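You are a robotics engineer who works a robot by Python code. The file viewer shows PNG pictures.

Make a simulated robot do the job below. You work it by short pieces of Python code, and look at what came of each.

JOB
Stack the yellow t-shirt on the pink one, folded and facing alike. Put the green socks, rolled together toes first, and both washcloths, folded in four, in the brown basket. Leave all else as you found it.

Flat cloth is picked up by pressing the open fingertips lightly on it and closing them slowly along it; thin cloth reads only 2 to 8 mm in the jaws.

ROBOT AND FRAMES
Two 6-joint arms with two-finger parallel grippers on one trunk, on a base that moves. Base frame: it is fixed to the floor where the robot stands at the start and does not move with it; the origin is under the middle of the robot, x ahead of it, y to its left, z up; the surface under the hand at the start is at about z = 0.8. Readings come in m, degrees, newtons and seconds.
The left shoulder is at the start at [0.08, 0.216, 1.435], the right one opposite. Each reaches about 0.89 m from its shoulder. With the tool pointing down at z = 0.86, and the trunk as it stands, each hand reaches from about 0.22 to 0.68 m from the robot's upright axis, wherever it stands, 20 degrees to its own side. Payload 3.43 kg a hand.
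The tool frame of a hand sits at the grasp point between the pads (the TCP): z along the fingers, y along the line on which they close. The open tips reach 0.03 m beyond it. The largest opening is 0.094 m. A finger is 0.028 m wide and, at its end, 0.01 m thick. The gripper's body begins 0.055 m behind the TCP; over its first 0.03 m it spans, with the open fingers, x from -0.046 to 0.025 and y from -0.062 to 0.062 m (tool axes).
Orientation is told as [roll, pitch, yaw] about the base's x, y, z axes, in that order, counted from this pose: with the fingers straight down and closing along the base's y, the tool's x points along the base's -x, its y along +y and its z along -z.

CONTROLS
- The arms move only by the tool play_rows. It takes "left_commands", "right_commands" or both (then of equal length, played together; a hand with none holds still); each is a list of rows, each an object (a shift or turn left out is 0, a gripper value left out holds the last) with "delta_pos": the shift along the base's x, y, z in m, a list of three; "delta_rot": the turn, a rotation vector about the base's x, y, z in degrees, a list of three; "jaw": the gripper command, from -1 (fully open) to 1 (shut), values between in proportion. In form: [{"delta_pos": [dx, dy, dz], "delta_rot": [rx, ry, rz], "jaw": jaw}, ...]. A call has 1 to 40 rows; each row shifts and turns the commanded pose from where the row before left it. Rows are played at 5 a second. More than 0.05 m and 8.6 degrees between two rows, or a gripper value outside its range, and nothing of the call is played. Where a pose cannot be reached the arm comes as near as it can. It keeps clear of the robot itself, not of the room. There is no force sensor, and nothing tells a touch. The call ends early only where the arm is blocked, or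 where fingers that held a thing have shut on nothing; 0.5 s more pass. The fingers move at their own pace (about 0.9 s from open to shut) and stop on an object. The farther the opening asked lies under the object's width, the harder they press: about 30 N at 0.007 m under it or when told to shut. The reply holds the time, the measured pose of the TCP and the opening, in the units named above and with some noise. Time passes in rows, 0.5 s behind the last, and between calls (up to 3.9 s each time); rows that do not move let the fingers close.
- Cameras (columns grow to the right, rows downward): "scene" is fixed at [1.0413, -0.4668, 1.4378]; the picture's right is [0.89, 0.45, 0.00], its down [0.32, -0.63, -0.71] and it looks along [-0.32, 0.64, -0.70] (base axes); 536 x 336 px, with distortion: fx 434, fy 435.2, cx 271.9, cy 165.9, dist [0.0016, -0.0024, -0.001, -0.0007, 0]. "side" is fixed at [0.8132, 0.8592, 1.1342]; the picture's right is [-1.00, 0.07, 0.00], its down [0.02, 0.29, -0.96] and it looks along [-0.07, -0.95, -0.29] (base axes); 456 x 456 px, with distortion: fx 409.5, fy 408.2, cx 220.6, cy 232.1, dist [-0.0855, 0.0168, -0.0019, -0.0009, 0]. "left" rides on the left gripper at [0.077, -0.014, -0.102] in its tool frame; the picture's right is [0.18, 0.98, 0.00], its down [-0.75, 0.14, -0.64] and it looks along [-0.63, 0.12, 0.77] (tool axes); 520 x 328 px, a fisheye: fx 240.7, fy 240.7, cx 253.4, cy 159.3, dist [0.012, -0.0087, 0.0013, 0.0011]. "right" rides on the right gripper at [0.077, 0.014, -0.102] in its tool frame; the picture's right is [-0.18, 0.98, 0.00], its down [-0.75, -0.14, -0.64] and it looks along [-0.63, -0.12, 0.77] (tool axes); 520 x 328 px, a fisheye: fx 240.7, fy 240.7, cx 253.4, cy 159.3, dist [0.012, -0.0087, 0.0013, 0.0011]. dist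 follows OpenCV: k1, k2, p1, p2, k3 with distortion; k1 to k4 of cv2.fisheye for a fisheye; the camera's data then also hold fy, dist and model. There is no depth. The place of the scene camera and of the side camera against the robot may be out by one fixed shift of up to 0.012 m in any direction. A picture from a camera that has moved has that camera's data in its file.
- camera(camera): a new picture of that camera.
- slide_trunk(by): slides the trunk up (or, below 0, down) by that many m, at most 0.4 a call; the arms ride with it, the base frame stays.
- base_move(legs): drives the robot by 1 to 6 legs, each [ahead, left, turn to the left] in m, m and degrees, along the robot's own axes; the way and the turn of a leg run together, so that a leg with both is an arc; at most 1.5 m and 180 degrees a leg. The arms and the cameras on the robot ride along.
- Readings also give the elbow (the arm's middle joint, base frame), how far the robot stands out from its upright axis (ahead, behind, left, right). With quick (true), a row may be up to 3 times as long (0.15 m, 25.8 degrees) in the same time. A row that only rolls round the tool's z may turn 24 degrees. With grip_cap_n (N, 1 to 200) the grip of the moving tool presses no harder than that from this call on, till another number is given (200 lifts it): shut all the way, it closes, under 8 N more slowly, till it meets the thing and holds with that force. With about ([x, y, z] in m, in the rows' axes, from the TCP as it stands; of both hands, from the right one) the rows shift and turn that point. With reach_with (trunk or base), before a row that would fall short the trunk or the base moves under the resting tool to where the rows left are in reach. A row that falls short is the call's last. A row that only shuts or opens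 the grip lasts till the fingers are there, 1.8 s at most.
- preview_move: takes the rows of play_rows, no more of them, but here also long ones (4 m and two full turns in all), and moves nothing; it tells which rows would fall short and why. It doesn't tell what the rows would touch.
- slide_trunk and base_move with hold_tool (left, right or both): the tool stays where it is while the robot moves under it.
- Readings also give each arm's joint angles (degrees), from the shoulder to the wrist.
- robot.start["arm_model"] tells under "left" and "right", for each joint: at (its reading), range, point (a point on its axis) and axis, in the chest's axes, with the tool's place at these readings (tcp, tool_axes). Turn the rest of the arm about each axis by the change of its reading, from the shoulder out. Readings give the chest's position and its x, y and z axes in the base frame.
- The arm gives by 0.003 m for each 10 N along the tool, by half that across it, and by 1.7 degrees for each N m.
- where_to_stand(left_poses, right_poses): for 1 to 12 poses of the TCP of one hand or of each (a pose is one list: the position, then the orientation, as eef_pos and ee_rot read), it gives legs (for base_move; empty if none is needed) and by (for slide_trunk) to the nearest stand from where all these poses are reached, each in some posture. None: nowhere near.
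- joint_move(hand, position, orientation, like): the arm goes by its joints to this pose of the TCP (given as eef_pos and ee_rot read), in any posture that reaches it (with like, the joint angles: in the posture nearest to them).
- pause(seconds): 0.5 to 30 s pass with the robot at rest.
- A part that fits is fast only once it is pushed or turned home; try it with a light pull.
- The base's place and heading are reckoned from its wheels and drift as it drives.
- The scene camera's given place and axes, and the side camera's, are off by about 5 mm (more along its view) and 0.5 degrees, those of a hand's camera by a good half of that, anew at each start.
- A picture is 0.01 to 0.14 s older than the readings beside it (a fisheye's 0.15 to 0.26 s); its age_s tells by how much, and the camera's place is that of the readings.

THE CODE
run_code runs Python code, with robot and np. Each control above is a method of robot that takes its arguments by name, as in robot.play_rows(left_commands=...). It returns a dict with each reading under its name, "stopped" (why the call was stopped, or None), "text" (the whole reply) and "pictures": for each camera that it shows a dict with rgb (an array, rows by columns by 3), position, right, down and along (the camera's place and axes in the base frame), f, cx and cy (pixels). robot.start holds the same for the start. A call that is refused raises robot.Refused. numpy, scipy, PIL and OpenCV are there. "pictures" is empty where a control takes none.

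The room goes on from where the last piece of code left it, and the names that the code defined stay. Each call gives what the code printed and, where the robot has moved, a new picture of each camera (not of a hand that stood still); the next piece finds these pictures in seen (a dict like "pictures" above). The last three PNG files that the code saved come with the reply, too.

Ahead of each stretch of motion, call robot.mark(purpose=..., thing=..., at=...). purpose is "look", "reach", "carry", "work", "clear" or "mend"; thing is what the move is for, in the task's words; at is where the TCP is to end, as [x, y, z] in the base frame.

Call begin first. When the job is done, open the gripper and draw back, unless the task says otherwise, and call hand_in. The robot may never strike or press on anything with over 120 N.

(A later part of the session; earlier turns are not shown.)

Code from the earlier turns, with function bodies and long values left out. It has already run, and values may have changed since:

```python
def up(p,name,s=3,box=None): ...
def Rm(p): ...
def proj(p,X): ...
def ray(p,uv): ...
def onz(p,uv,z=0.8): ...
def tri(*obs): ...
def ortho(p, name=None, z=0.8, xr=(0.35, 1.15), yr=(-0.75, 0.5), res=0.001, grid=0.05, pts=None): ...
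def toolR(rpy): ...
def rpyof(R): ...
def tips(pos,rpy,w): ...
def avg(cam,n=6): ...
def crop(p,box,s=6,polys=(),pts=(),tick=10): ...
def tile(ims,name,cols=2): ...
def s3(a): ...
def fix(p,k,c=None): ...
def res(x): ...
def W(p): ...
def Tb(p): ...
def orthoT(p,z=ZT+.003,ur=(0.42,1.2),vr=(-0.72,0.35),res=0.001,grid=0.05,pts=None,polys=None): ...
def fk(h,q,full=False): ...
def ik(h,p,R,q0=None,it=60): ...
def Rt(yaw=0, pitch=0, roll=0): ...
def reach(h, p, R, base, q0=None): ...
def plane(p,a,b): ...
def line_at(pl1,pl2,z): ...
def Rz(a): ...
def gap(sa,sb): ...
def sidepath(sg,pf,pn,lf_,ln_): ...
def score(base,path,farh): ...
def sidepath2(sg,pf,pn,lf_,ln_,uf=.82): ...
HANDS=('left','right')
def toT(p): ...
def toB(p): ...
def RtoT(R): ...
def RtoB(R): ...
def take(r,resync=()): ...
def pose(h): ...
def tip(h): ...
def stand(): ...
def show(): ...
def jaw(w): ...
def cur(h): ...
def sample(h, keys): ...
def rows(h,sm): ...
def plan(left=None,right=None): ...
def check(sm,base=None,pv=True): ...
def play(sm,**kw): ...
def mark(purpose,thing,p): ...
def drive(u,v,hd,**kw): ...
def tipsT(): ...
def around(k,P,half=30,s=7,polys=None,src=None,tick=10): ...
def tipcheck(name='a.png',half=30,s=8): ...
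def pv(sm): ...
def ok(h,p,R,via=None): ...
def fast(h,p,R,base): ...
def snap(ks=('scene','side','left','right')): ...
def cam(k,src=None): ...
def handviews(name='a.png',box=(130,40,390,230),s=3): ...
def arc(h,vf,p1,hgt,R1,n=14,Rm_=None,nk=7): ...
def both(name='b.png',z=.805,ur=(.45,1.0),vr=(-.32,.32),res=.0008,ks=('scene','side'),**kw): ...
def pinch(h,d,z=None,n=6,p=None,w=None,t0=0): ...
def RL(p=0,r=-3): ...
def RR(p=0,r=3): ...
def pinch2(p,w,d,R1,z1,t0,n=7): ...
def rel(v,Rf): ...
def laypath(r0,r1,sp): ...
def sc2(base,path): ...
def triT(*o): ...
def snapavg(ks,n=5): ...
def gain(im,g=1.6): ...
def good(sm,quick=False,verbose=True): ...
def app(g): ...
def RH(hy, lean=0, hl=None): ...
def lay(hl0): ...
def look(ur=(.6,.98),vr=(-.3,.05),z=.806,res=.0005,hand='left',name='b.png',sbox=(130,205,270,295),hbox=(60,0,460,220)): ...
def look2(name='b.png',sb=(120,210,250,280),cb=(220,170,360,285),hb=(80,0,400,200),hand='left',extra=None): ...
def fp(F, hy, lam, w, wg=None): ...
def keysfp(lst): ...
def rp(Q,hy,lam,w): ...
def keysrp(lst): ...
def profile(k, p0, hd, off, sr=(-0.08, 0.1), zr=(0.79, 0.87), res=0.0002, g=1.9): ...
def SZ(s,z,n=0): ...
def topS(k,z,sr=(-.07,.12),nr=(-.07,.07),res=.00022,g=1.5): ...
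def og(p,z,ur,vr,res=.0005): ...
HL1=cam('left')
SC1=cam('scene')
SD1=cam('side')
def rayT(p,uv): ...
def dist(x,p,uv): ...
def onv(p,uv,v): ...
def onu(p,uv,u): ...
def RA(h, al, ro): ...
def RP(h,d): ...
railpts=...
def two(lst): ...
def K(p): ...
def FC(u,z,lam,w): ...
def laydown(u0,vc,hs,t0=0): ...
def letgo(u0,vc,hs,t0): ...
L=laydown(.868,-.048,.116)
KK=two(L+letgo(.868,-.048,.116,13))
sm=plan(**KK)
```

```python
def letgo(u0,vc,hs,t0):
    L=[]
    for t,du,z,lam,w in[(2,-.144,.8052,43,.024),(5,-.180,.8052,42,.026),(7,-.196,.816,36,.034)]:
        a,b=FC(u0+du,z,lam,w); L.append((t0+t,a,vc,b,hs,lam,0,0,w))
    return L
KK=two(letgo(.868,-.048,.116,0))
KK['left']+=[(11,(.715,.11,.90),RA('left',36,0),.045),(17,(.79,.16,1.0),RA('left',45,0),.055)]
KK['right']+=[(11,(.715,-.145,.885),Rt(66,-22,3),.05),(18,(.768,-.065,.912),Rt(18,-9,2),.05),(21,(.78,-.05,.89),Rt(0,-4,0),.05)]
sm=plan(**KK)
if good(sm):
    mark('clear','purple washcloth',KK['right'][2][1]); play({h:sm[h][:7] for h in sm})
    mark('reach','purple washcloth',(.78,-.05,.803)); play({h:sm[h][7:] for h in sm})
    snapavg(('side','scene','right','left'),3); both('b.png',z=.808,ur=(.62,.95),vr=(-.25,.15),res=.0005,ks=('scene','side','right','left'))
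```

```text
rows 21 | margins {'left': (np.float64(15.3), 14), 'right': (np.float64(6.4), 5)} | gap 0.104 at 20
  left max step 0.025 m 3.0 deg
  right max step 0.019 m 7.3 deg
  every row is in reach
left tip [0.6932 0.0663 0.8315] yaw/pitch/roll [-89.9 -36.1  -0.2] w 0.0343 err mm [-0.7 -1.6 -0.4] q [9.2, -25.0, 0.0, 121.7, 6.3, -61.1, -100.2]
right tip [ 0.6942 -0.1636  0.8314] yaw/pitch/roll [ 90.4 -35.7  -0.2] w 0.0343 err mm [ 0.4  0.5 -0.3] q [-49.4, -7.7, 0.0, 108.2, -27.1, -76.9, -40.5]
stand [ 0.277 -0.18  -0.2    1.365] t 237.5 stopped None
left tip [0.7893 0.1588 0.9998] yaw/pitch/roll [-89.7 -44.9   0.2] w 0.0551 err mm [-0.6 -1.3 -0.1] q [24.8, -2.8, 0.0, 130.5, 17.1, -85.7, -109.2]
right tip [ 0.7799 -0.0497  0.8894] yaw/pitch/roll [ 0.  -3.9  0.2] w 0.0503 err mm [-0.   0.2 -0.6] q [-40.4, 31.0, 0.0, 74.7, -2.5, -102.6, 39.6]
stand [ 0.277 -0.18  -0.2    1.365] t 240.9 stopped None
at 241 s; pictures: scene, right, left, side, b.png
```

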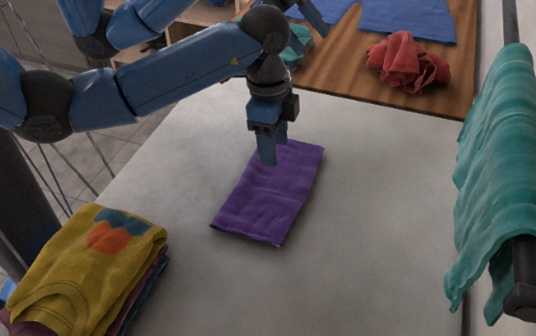

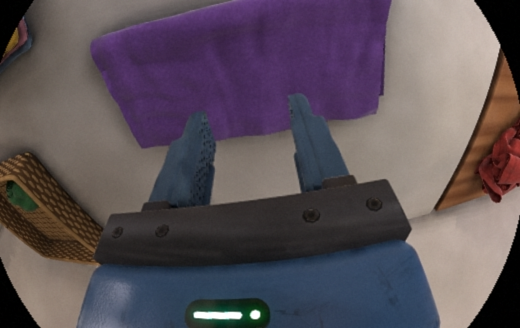

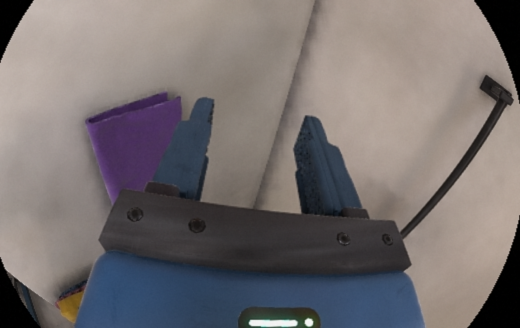

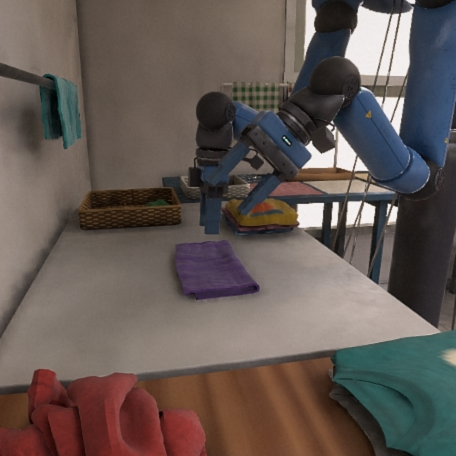

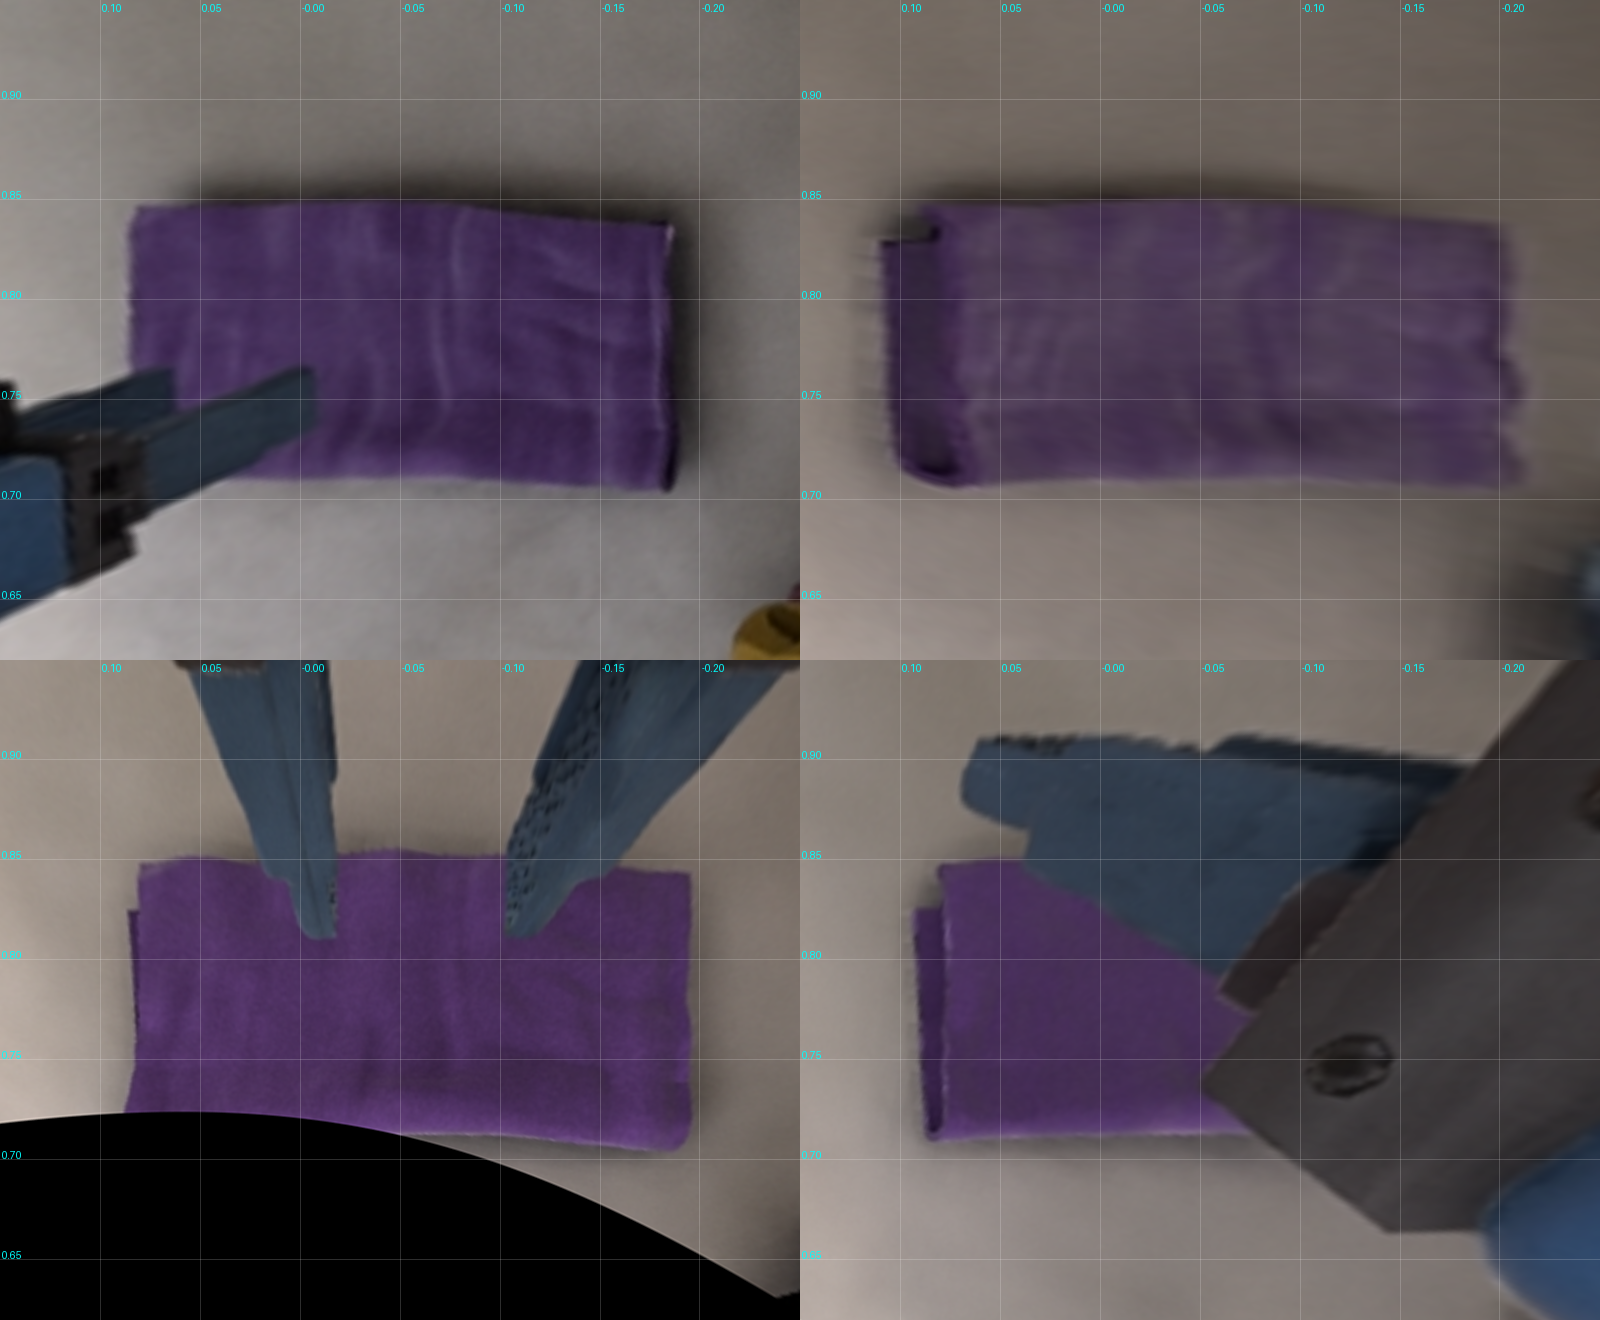

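```python
c=np.array([.778,-.054,.8035]); Rg=Rt(-1,0,0)
ks=[(3,c+[0,0,.035],Rt(-1,-1,0),.05),(6,c,Rg,.05),(7,c,Rg,.05),(15,c+[0,0,.001],Rg,0),(17,None,None,0)]
sm=plan(right=ks)
if good(sm):
    play(sm)
    snapavg(('side','scene','right','left'),3)
    tile([gain(crop(cam('side'),(160,200,290,310),6),1.3),gain(crop(cam('scene'),(190,110,350,260),4,tick=20),1.3),gain(crop(cam('right'),(60,0,460,220),2,tick=20),1.3),gain(crop(cam('left'),(40,70,240,240),4,tick=20),1.3)],'b.png')
```

```text
rows 17 | margins {'right': (np.float64(14.9), 1)} | gap 0.108 at 1
  right max step 0.019 m 1.1 deg
  every row is in reach
left tip [0.7891 0.1588 0.9999] yaw/pitch/roll [-89.7 -44.9   0.2] w 0.0551 err mm [-0.8 -1.3 -0. ] q [24.8, -2.8, 0.0, 130.5, 17.1, -85.7, -109.2]
right tip [ 0.7789 -0.052   0.8078] yaw/pitch/roll [-0.8 -0.   0.3] w 0.0102 err mm [0.9 1.9 3.3] q [-39.1, 32.6, 0.0, 57.3, 0.3, -89.8, 39.8]
stand [ 0.276 -0.18  -0.2    1.365] t 246.2 stopped None
at 246 s; pictures: scene, right, side, b.png
```

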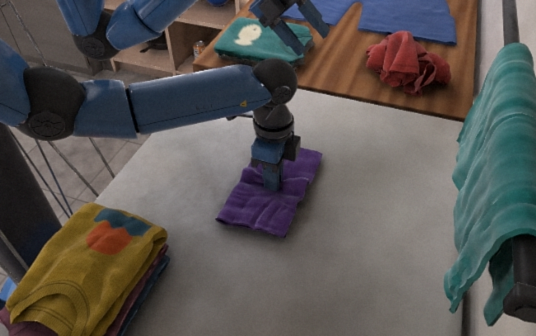

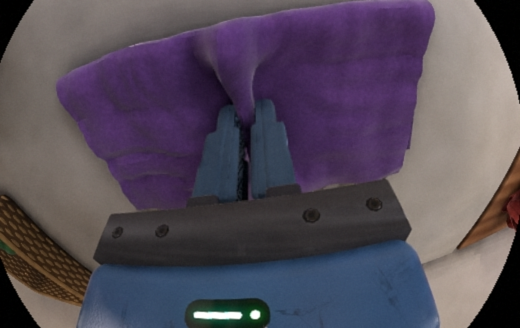

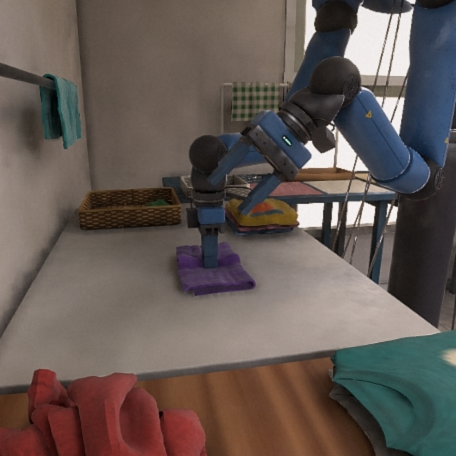

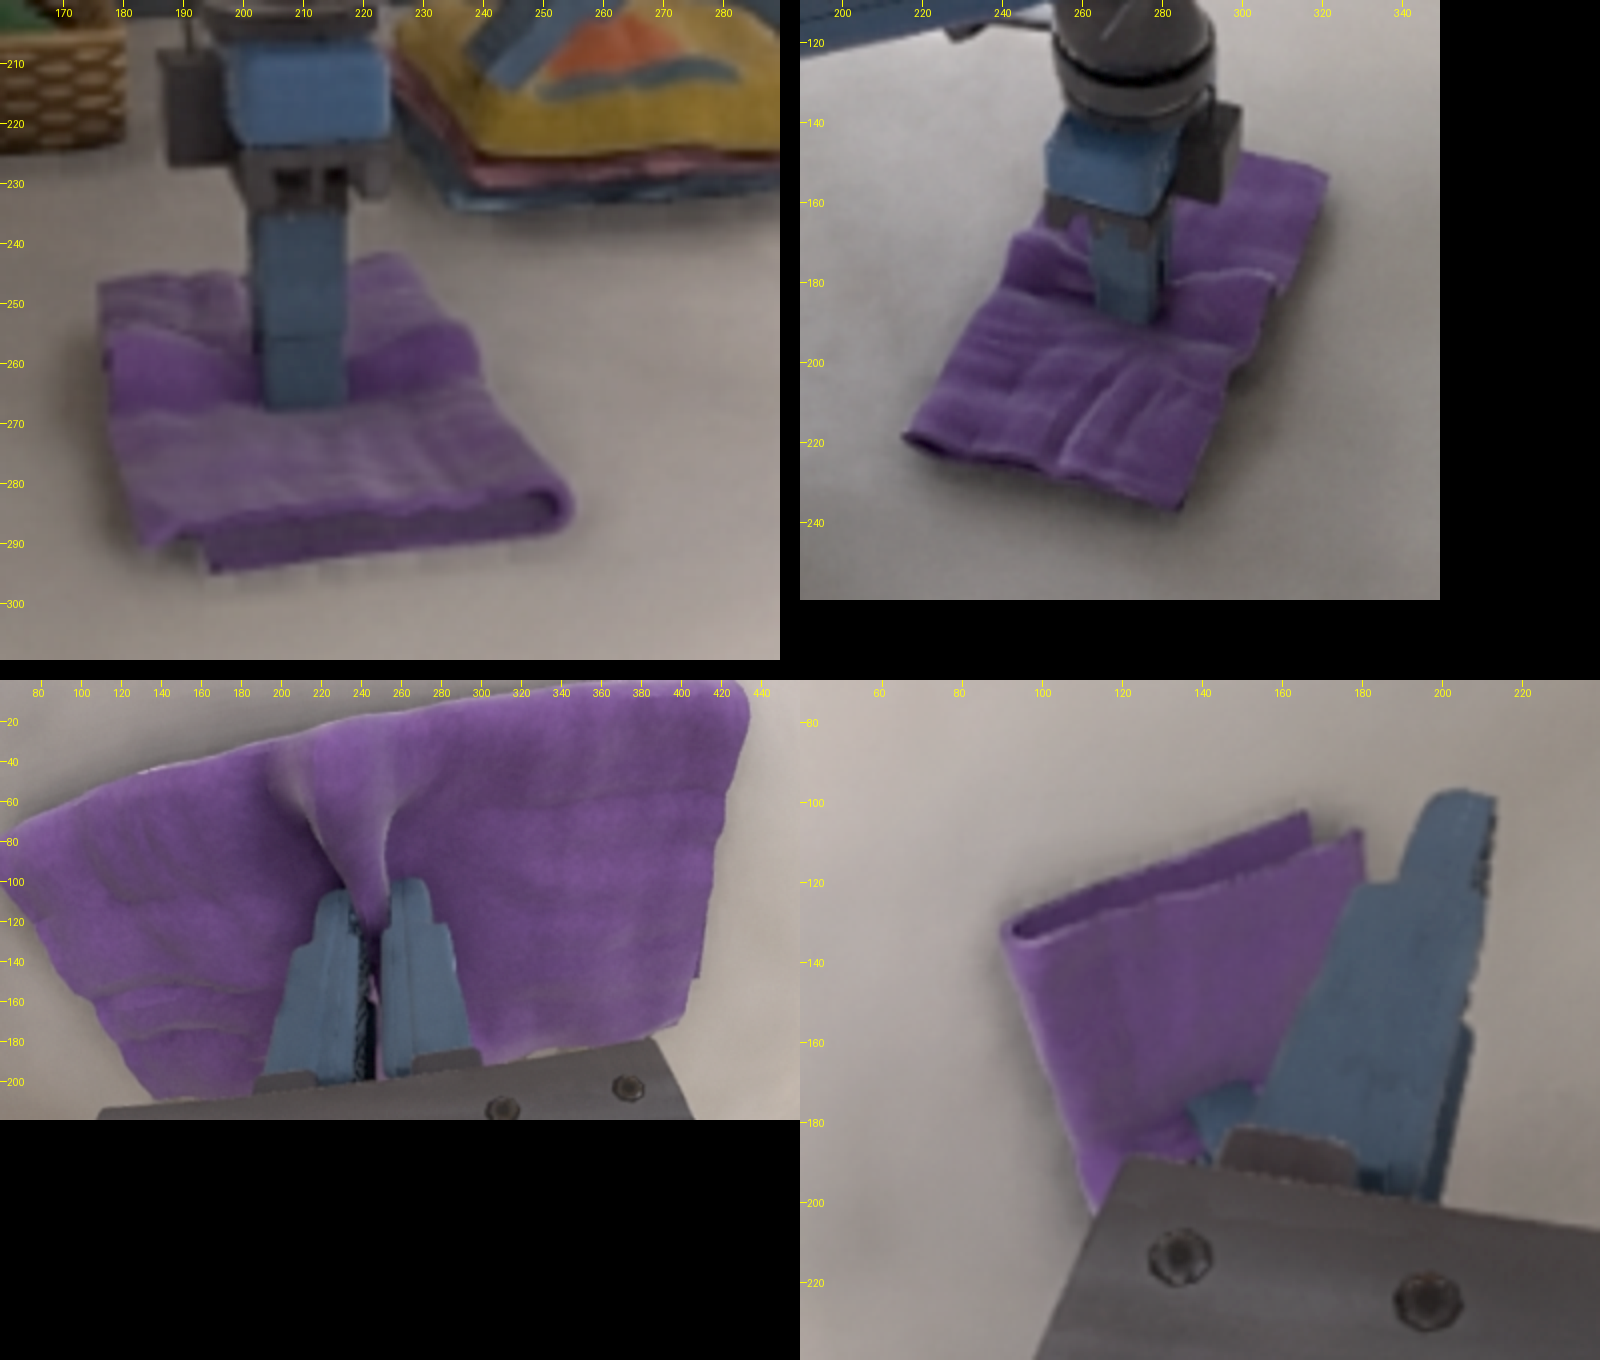

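```python
ks=[(3,c+[0,0,.03],RH(89,1,70),None),(8,c+[.002,-.002,.115],RH(89,6,65),None),(11,c+[.008,-.02,.17],RH(92,12,60),None)]
sm=plan(right=ks)
if good(sm):
    mark('work','purple washcloth',ks[-1][1]); play(sm)
    snapavg(('side','scene','right','left'),3)
    tile([gain(crop(cam('side'),(140,150,290,300),4),1.3),gain(crop(cam('scene'),(190,90,350,240),4,tick=20),1.3),gain(crop(cam('right'),(100,0,420,200),3,tick=20),1.3),gain(crop(cam('left'),(40,70,300,270),3,tick=20),1.3)],'b.png')
```

```text
rows 11 | margins {'right': (np.float64(3.5), 11)} | gap 0.112 at 8
  right max step 0.021 m 2.3 deg
  every row is in reach
left tip [0.7895 0.1586 0.9997] yaw/pitch/roll [-89.7 -44.9   0.2] w 0.0551 err mm [-0.5 -1.4 -0.2] q [24.8, -2.8, 0.0, 130.5, 17.1, -85.7, -109.2]
right tip [ 0.786  -0.0743  0.9733] yaw/pitch/roll [ 2.6 -5.7 10.6] w 0.0088 err mm [ 0.1 -0.4 -0.2] q [-34.6, 28.3, 0.0, 94.2, 5.8, -111.6, 35.1]
stand [ 0.277 -0.18  -0.2    1.365] t 248.9 stopped None
at 249 s; pictures: scene, right, side, b.png
```

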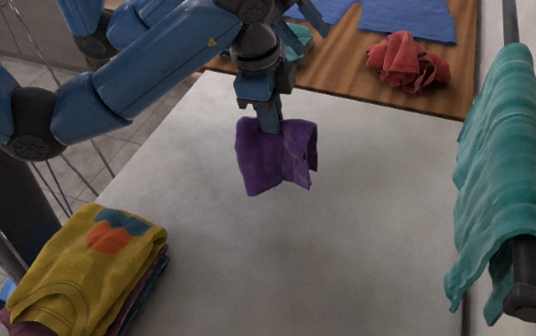

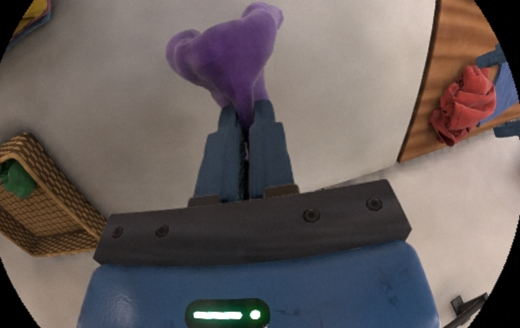

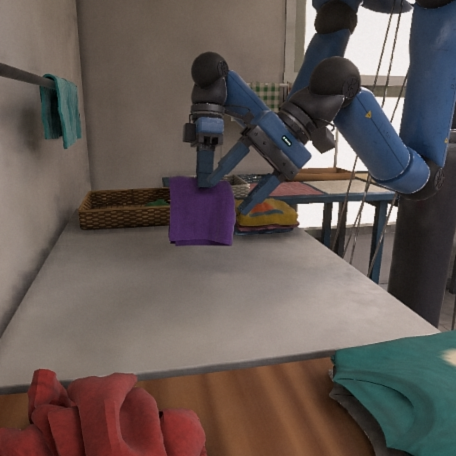

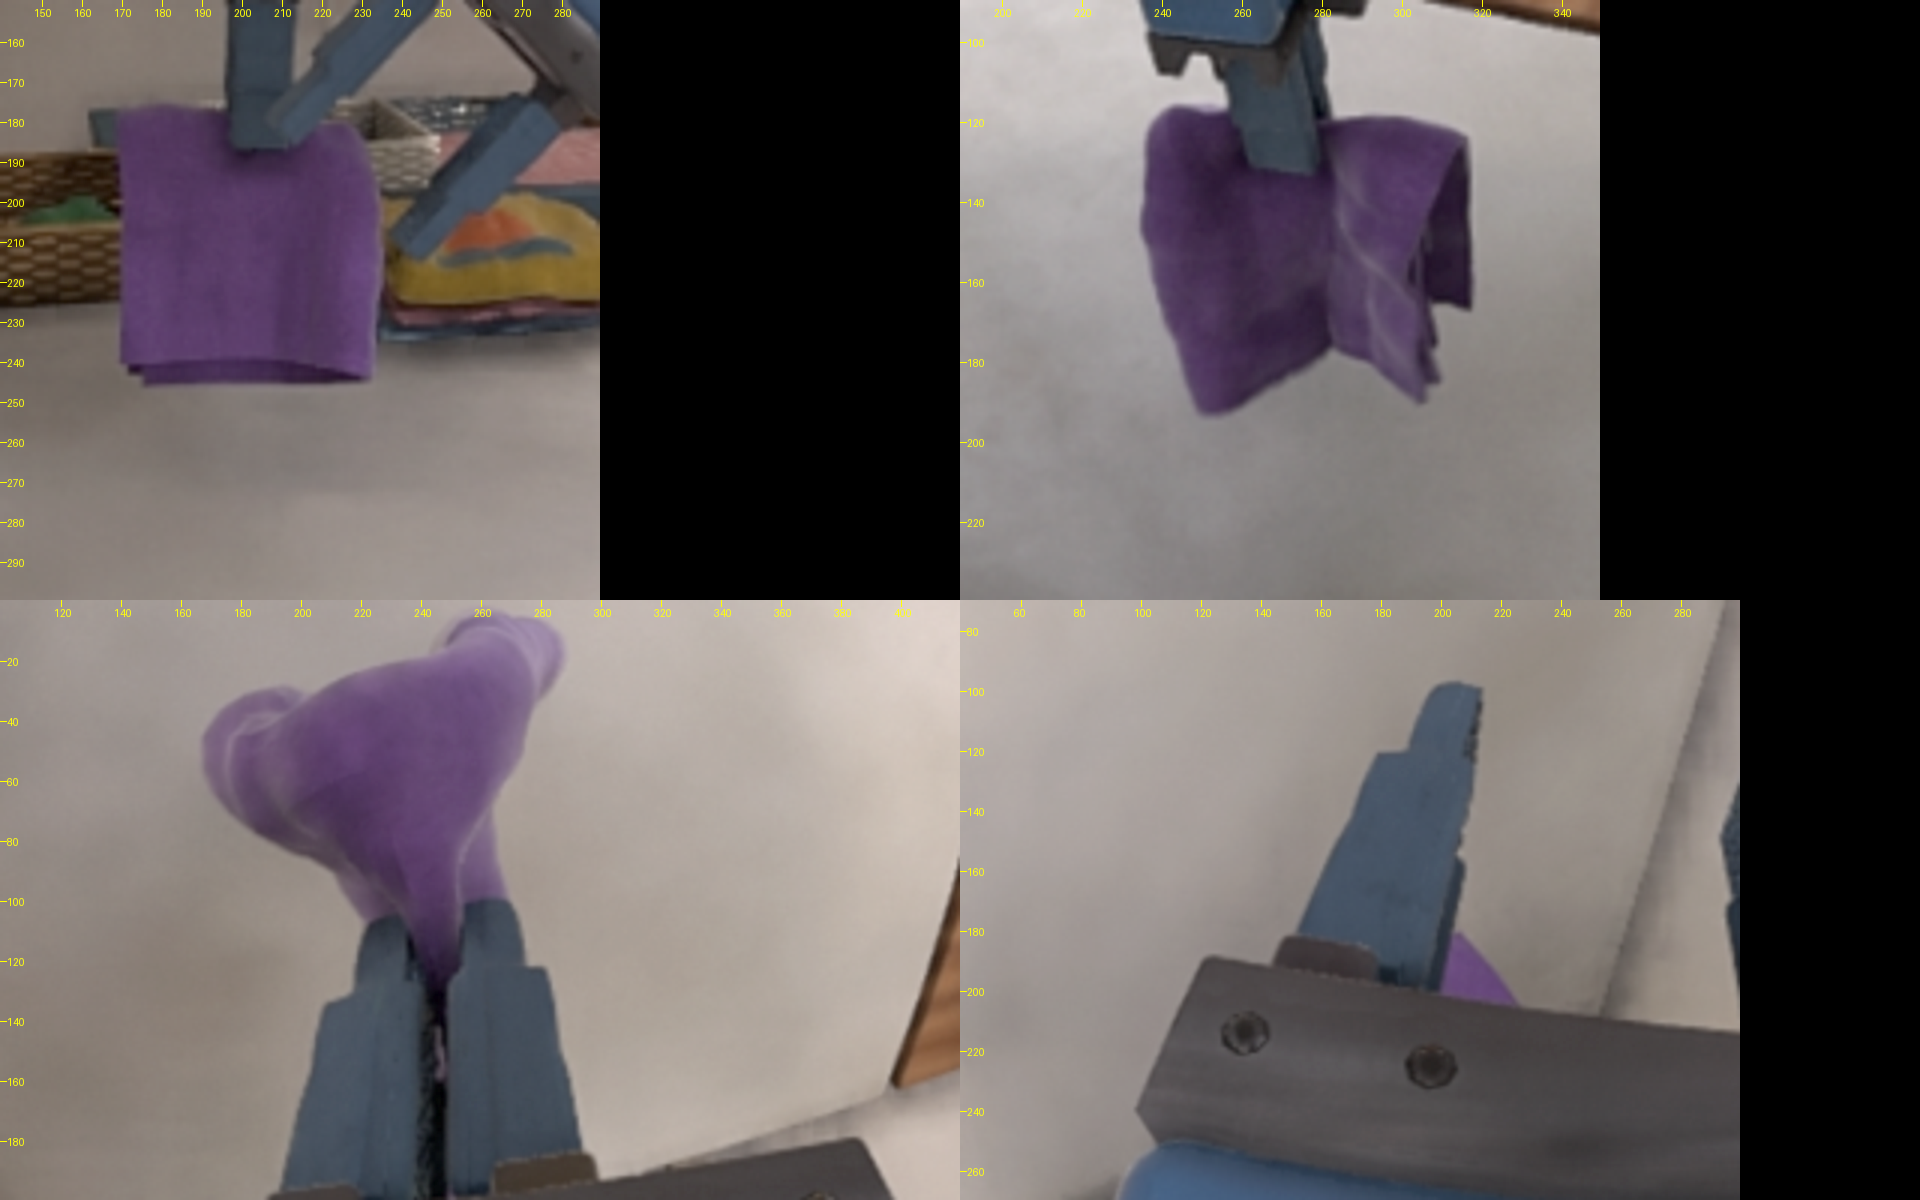

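```python
print(triT((cam('scene'),(317,166)),(cam('side'),(170,240))),triT((cam('scene'),(251,192)),(cam('right'),(178,50))))
print([Tb(onz(cam('scene'),px,.855)).round(3) for px in[(251,192),(282,176),(305,189),(309,184),(317,166)]], onv(cam('side'),(232,244),-.04).round(3))
ks=[(4,(.815,-.16,.995),RH(105,17,40),None),(11,(.905,-.39,1.005),RH(142,24,10),None),(17,(1.0,-.575,1.005),RH(174,29,0),None),(21,(1.025,-.612,.975),RH(180,29,0),None)]
sm=plan(right=ks)
if good(sm):
    mark('carry','purple washcloth',(.86,-.612,.822)); play(sm)
    snapavg(('side','right'),3)
    tile([gain(crop(cam('side'),(60,130,210,240),5),1.3),gain(crop(cam('right'),(60,0,460,220),2,tick=20),1.5)],'b.png')
```

```text
(array([ 0.86 , -0.04 ,  0.871]), [0.0006, 0.0006]) (array([ 0.763, -0.122,  0.852]), [0.0009, 0.0009])
[array([ 0.763, -0.125,  0.855]), array([ 0.803, -0.07 ,  0.855]), array([ 0.851, -0.086,  0.855]), array([ 0.855, -0.072,  0.855]), array([ 0.856, -0.023,  0.855])] [ 0.732 -0.04   0.854]
rows 21 | margins {'right': (np.float64(2.1), 5)} | gap 0.150 at 1
  right max step 0.040 m 5.8 deg
  every row is in reach
left tip [0.7897 0.1586 0.9997] yaw/pitch/roll [-89.7 -44.9   0.2] w 0.0551 err mm [-0.3 -1.5 -0.2] q [24.8, -2.8, 0.0, 130.5, 17.1, -85.7, -109.2]
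right tip [ 1.0258 -0.6121  0.9742] yaw/pitch/roll [ 89.9 -29.    0. ] w 0.0078 err mm [ 0.8 -0.1 -0.8] q [21.2, 44.3, 0.0, 61.0, 10.4, -78.2, -110.8]
stand [ 0.277 -0.18  -0.2    1.365] t 255.7 stopped None
at 256 s; pictures: scene, right, side, b.png
```

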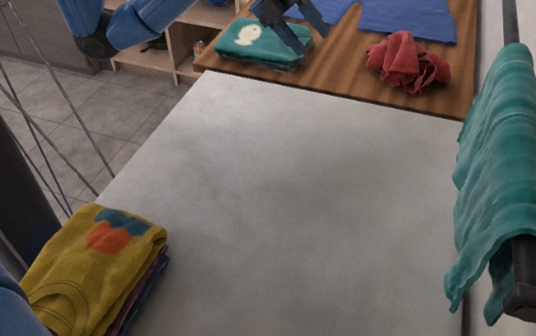

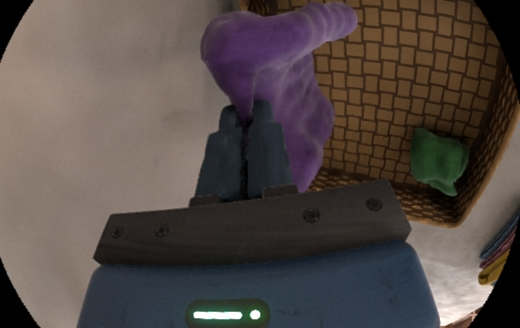

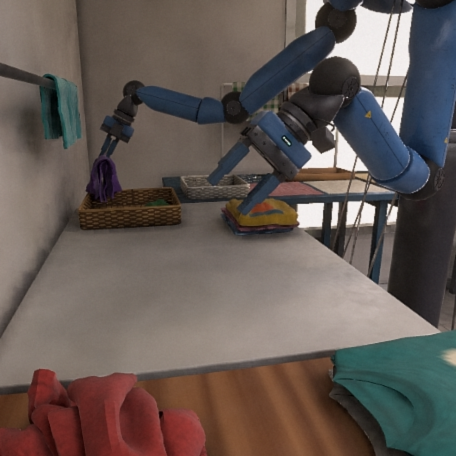

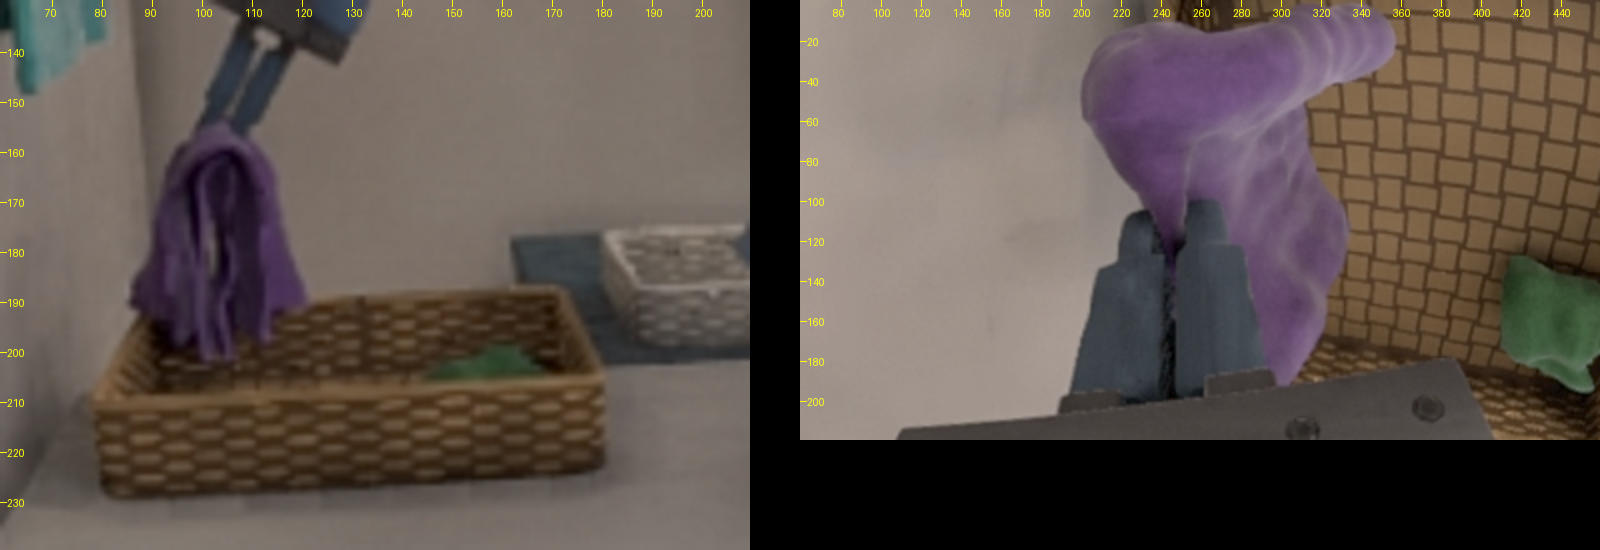

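```python
vv=-.608
ks=[(3,(1.018,vv,.938),RH(180,30,0),None),(6,(.98,vv,.912),RH(180,33,0),None),(9,(.94,vv,.882),RH(180,34,0),None),(12,(.897,vv,.85),RH(180,30,0),None),(15,(.868,vv,.83),RH(180,24,0),None),(17,(.861,vv,.824),RH(180,22,0),None)]
sm=plan(right=ks)
if good(sm):
    play(sm)
    snapavg(('side','right'),3)
    tile([gain(crop(cam('side'),(70,130,220,240),5),1.3),gain(crop(cam('right'),(20,0,420,220),2,tick=20),1.5)],'b.png')
```

```text
rows 17 | margins {'right': (np.float64(29.1), 2)} | gap 0.311 at 1
  right max step 0.018 m 2.0 deg
  every row is in reach
left tip [0.7895 0.1588 0.9997] yaw/pitch/roll [-89.7 -44.9   0.2] w 0.0551 err mm [-0.4 -1.2 -0.2] q [24.8, -2.8, 0.0, 130.5, 17.1, -85.7, -109.2]
right tip [ 0.8617 -0.6076  0.824 ] yaw/pitch/roll [ 90.3 -21.9  -0.2] w 0.0082 err mm [ 0.7  0.5 -0. ] q [26.7, 18.2, 0.0, 80.2, 9.8, -78.7, -117.5]
stand [ 0.277 -0.18  -0.2    1.365] t 259.5 stopped None
at 259 s; pictures: scene, right, side, b.png
```

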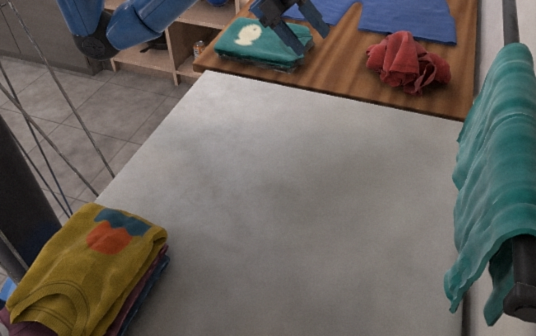

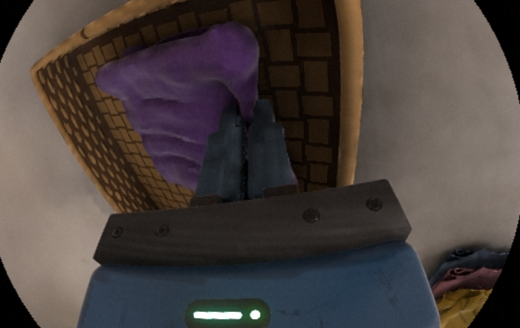

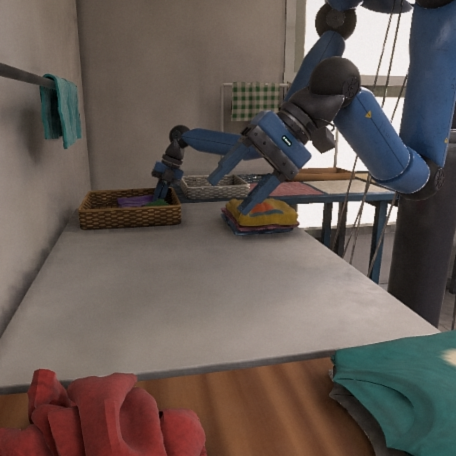

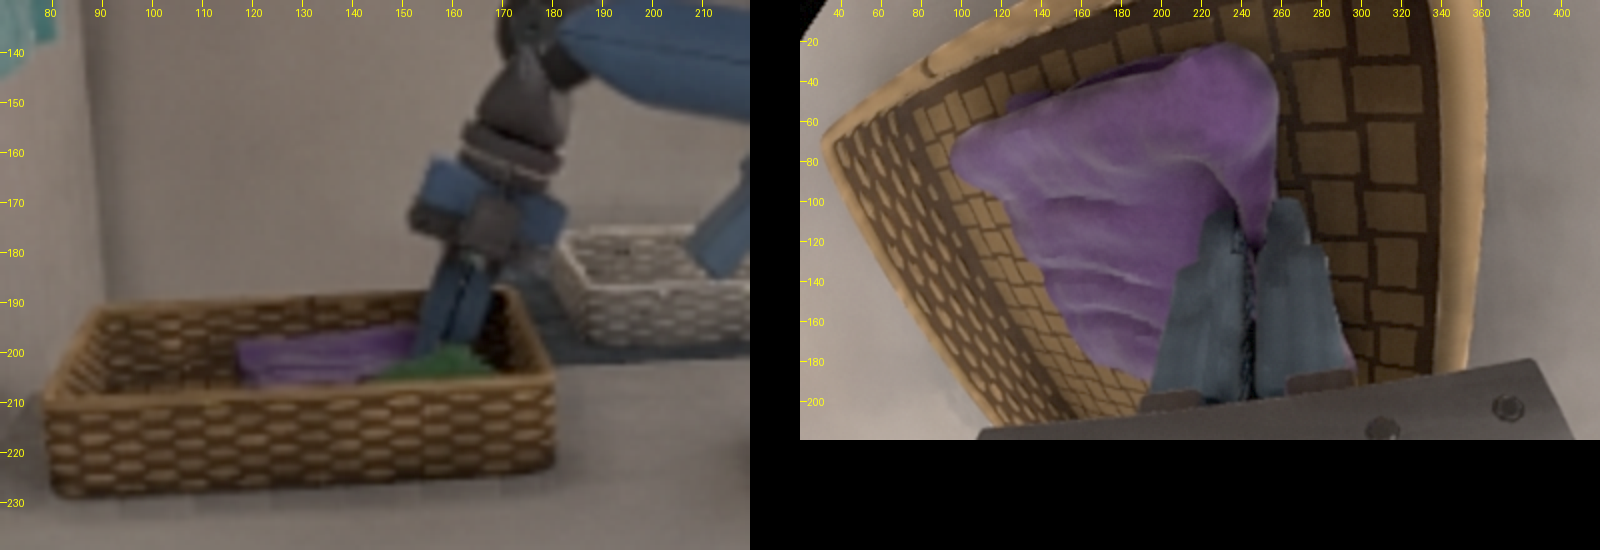

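```python
def fq(u,z,lam,w): a,b=FC(u,z,lam,w); return (a,vv,b),RH(180,lam,0),w
ks=[(2,)+fq(.848,.8185,22,.026),(5,)+fq(.846,.846,19,.03),(8,)+fq(.853,.885,18,.036),(11,(.90,-.585,.95),RH(180,20,0),.05)]
sm=plan(right=ks)
if good(sm):
    mark('clear','purple washcloth',ks[-1][1]); play(sm)
    snapavg(('side','right'),4); HB3=cam('right')
    tile([gain(crop(cam('side'),(70,150,200,240),6),1.5),gain(crop(cam('right'),(100,0,420,200),3,tick=20),1.6),gain(orthoT(HB3,z=.825,ur=(.78,1.1),vr=(-.72,-.40),res=.0005,grid=.02),1.6)],'b.png')
```

```text
rows 11 | margins {'right': (np.float64(17.0), 11)} | gap 0.311 at 1
  right max step 0.025 m 1.0 deg
  every row is in reach
left tip [0.7896 0.1588 0.9995] yaw/pitch/roll [-89.7 -44.9   0.2] w 0.0551 err mm [-0.3 -1.3 -0.4] q [24.8, -2.8, 0.0, 130.5, 17.1, -85.7, -109.2]
right tip [ 0.9002 -0.5846  0.9489] yaw/pitch/roll [ 90.1 -19.7  -0.1] w 0.05 err mm [ 0.3  0.4 -1.1] q [22.0, 27.6, 0.0, 89.0, 7.3, -98.2, -110.0]
stand [ 0.277 -0.18  -0.2    1.365] t 262.1 stopped None
at 262 s; pictures: scene, right, side, b.png
```

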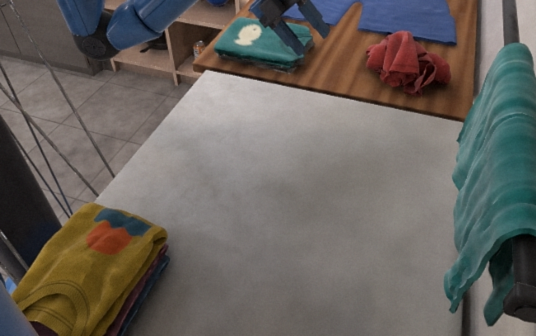

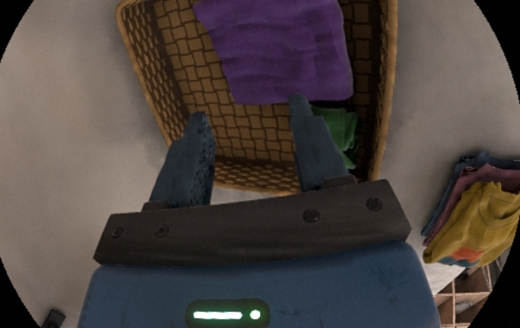

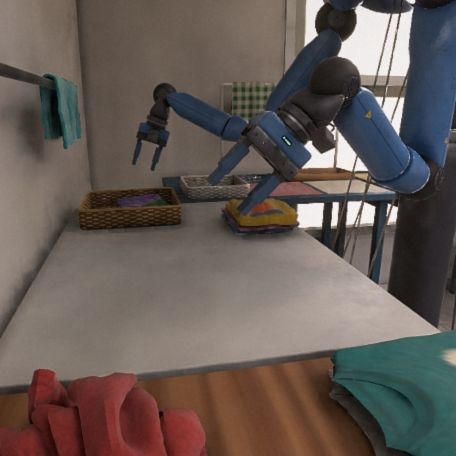

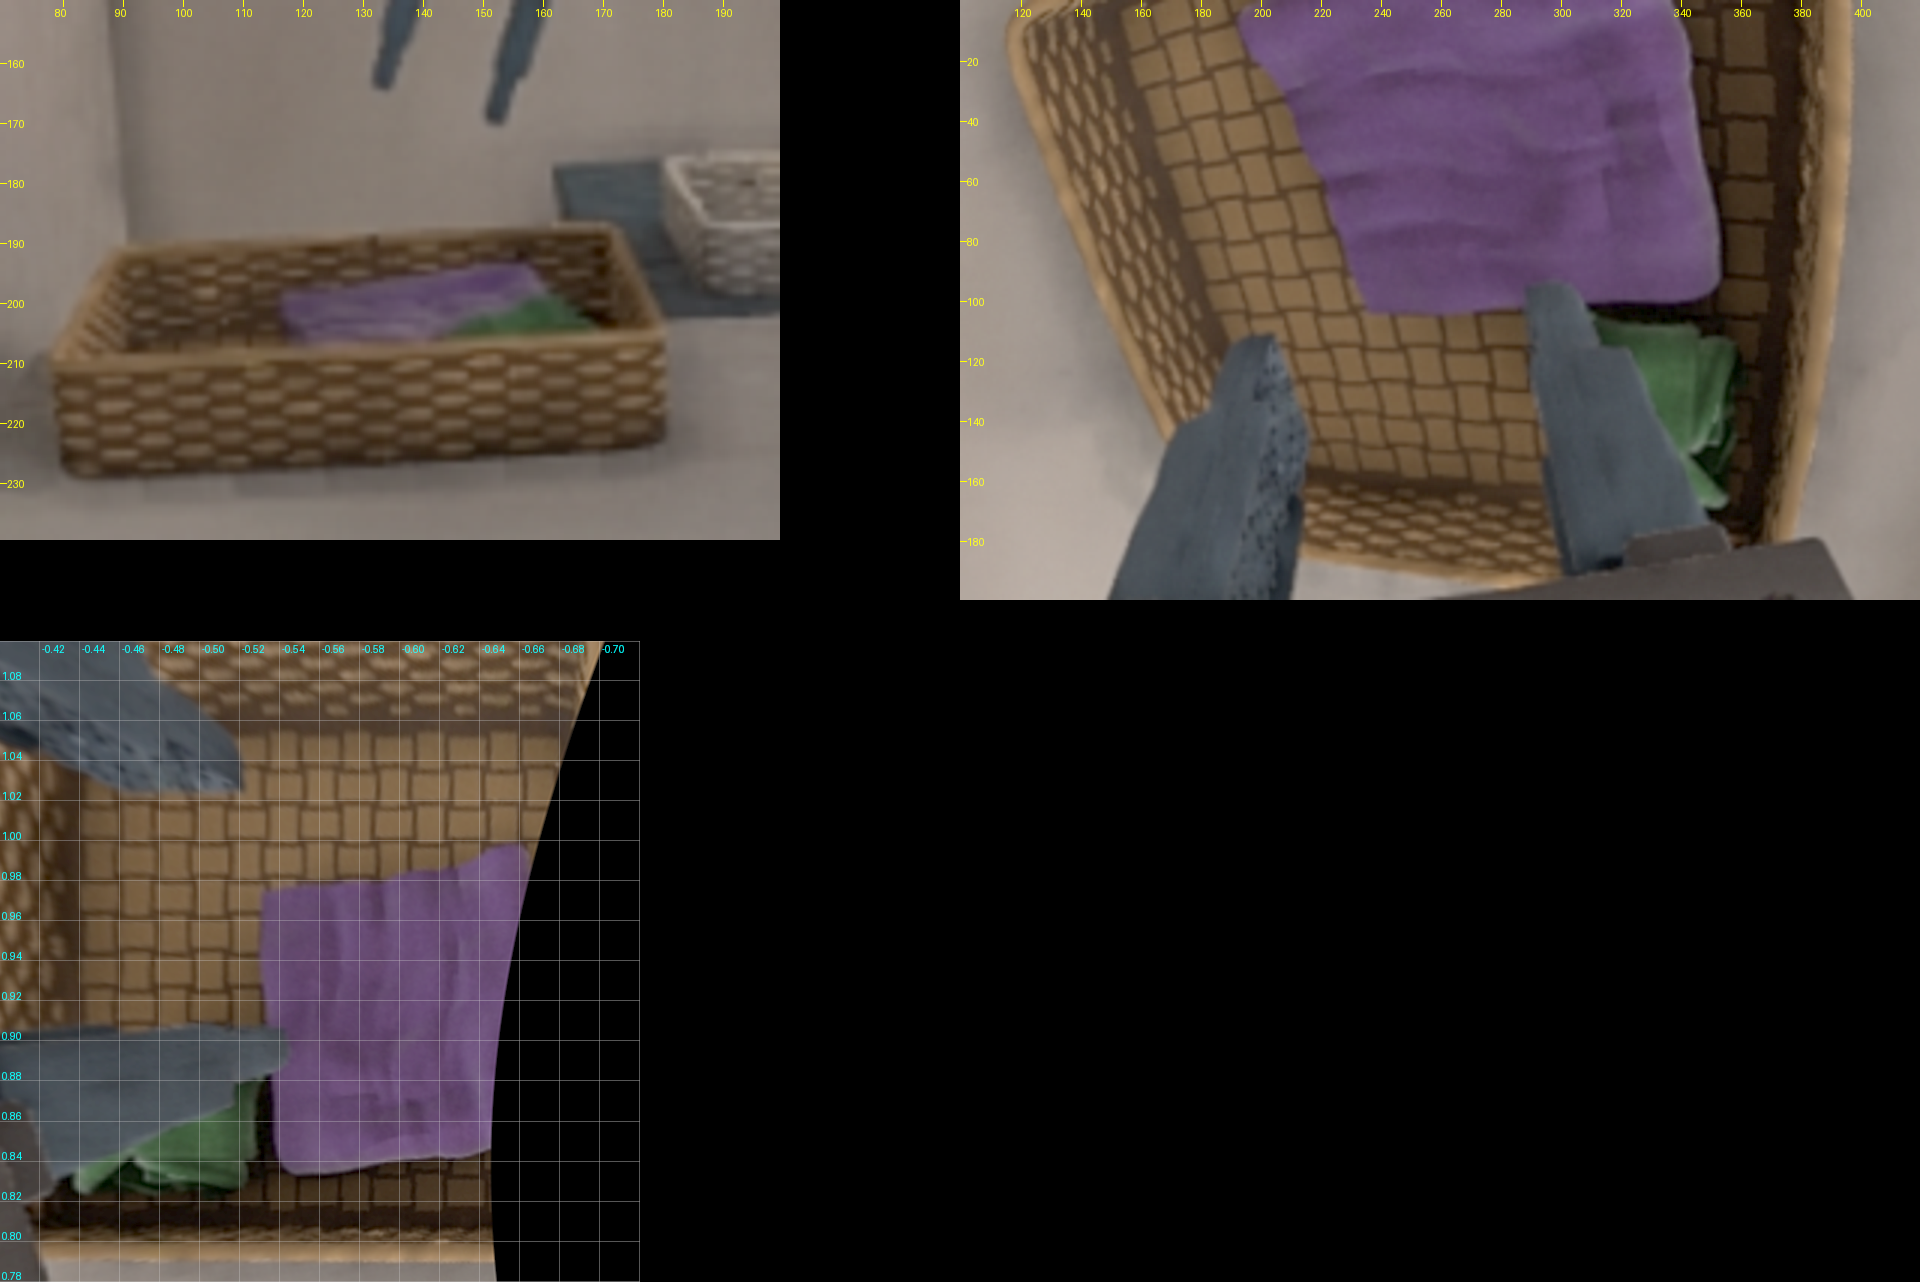

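```python
snapavg(('side','scene','left'),8); SD2=cam('side'); SC2=cam('scene')
print('far right corner',triT((SD2,(117,199)),(HB3,(193,6))))
for px in[(156,193.5),(140,195.5),(125,197.5)]: print(px,onv(SD2,px,-.66).round(3))
tile([gain(crop(SD2,(25,60,95,160),9,tick=10),1.6),gain(crop(SC2,(450,20,536,120),9,tick=10),1.4)],'b.png')
```

```text
far right corner (array([ 0.995, -0.66 ,  0.829]), [0.0005, 0.0005])
(156, 193.5) [ 0.862 -0.66   0.843]
(140, 195.5) [ 0.917 -0.66   0.838]
(125, 197.5) [ 0.968 -0.66   0.833]
at 262 s; pictures: b.png
```

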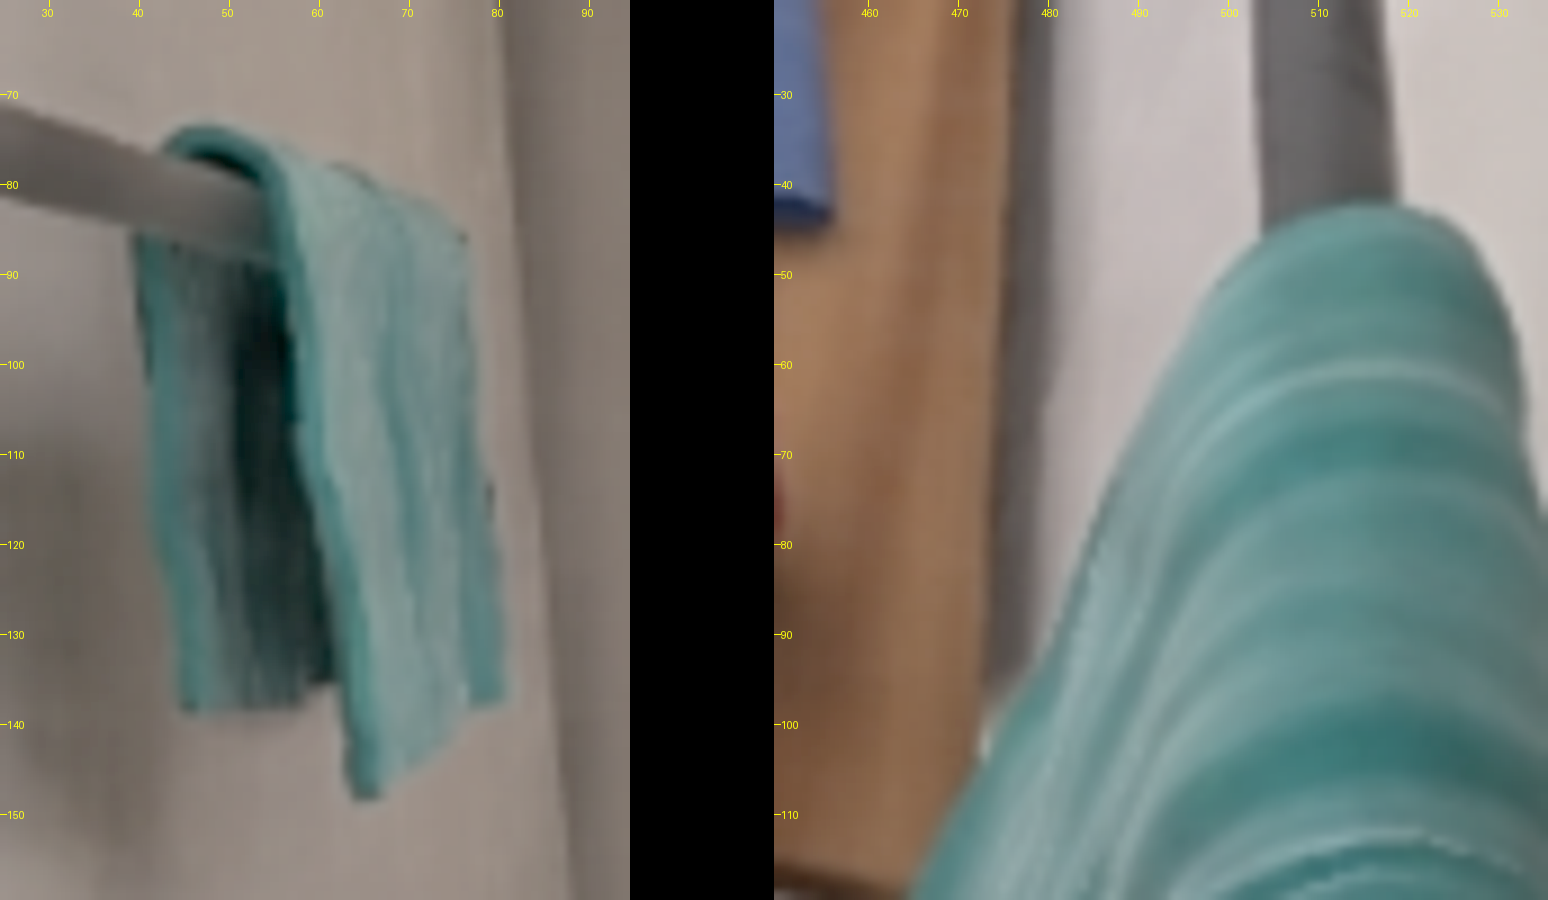

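```python
print('teal back-left',onv(SD2,(45.5,138.5),-.117).round(3),'top-left',triT((SD2,(48,74)),(SC2,(515,42.5))))
AL=30; RG={'left':RA('left',AL,0),'right':RA('right',AL,0)}; VG={'left':-.138,'right':-.349}
ksl=[(7,(.89,.04,1.11),RA('left',47,0),.06),(13,(.995,-.10,1.222),RA('left',40,0),.062),(17,RP('left',.06),RG['left'],.062)]
ksr=[(6,(.935,-.51,1.08),RA('right',37,0),.06),(13,(1.0,-.38,1.222),RA('right',42,0),.062),(17,RP('right',.06),RG['right'],.062)]
sm=plan(left=ksl,right=ksr)
if good(sm):
    mark('reach','teal washcloth',RP('right',0)); play(sm)
    snapavg(('left','right','side','scene'),4); HL4,HR4=cam('left'),cam('right')
    tile([gain(crop(cam(h),(120,0,400,200),3,pts=railpts(h),tick=20),1.3) for h in HANDS],'b.png')
```

```text
teal back-left [ 1.094 -0.117  1.073] top-left (array([ 1.074, -0.109,  1.193]), [0.0014, 0.0014])
rows 17 | margins {'left': (np.float64(6.9), 12), 'right': (np.float64(6.3), 16)} | gap 0.101 at 17
  left max step 0.041 m 2.5 deg
  right max step 0.034 m 3.0 deg
  every row is in reach
left tip [ 1.0456 -0.1389  1.2301] yaw/pitch/roll [-89.9 -30.1   0.1] w 0.0612 err mm [-0.5 -1.  -0.4] q [-16.9, 64.0, 0.0, 70.0, -8.9, -104.8, -77.3]
right tip [ 1.0464 -0.3489  1.2295] yaw/pitch/roll [ 90.1 -29.9  -0.1] w 0.0612 err mm [ 0.4  0.2 -1. ] q [-4.9, 61.0, 0.0, 77.2, -2.7, -108.3, -86.9]
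stand [ 0.277 -0.18  -0.2    1.365] t 266.1 stopped None
at 266 s; pictures: scene, right, left, side, b.png
```

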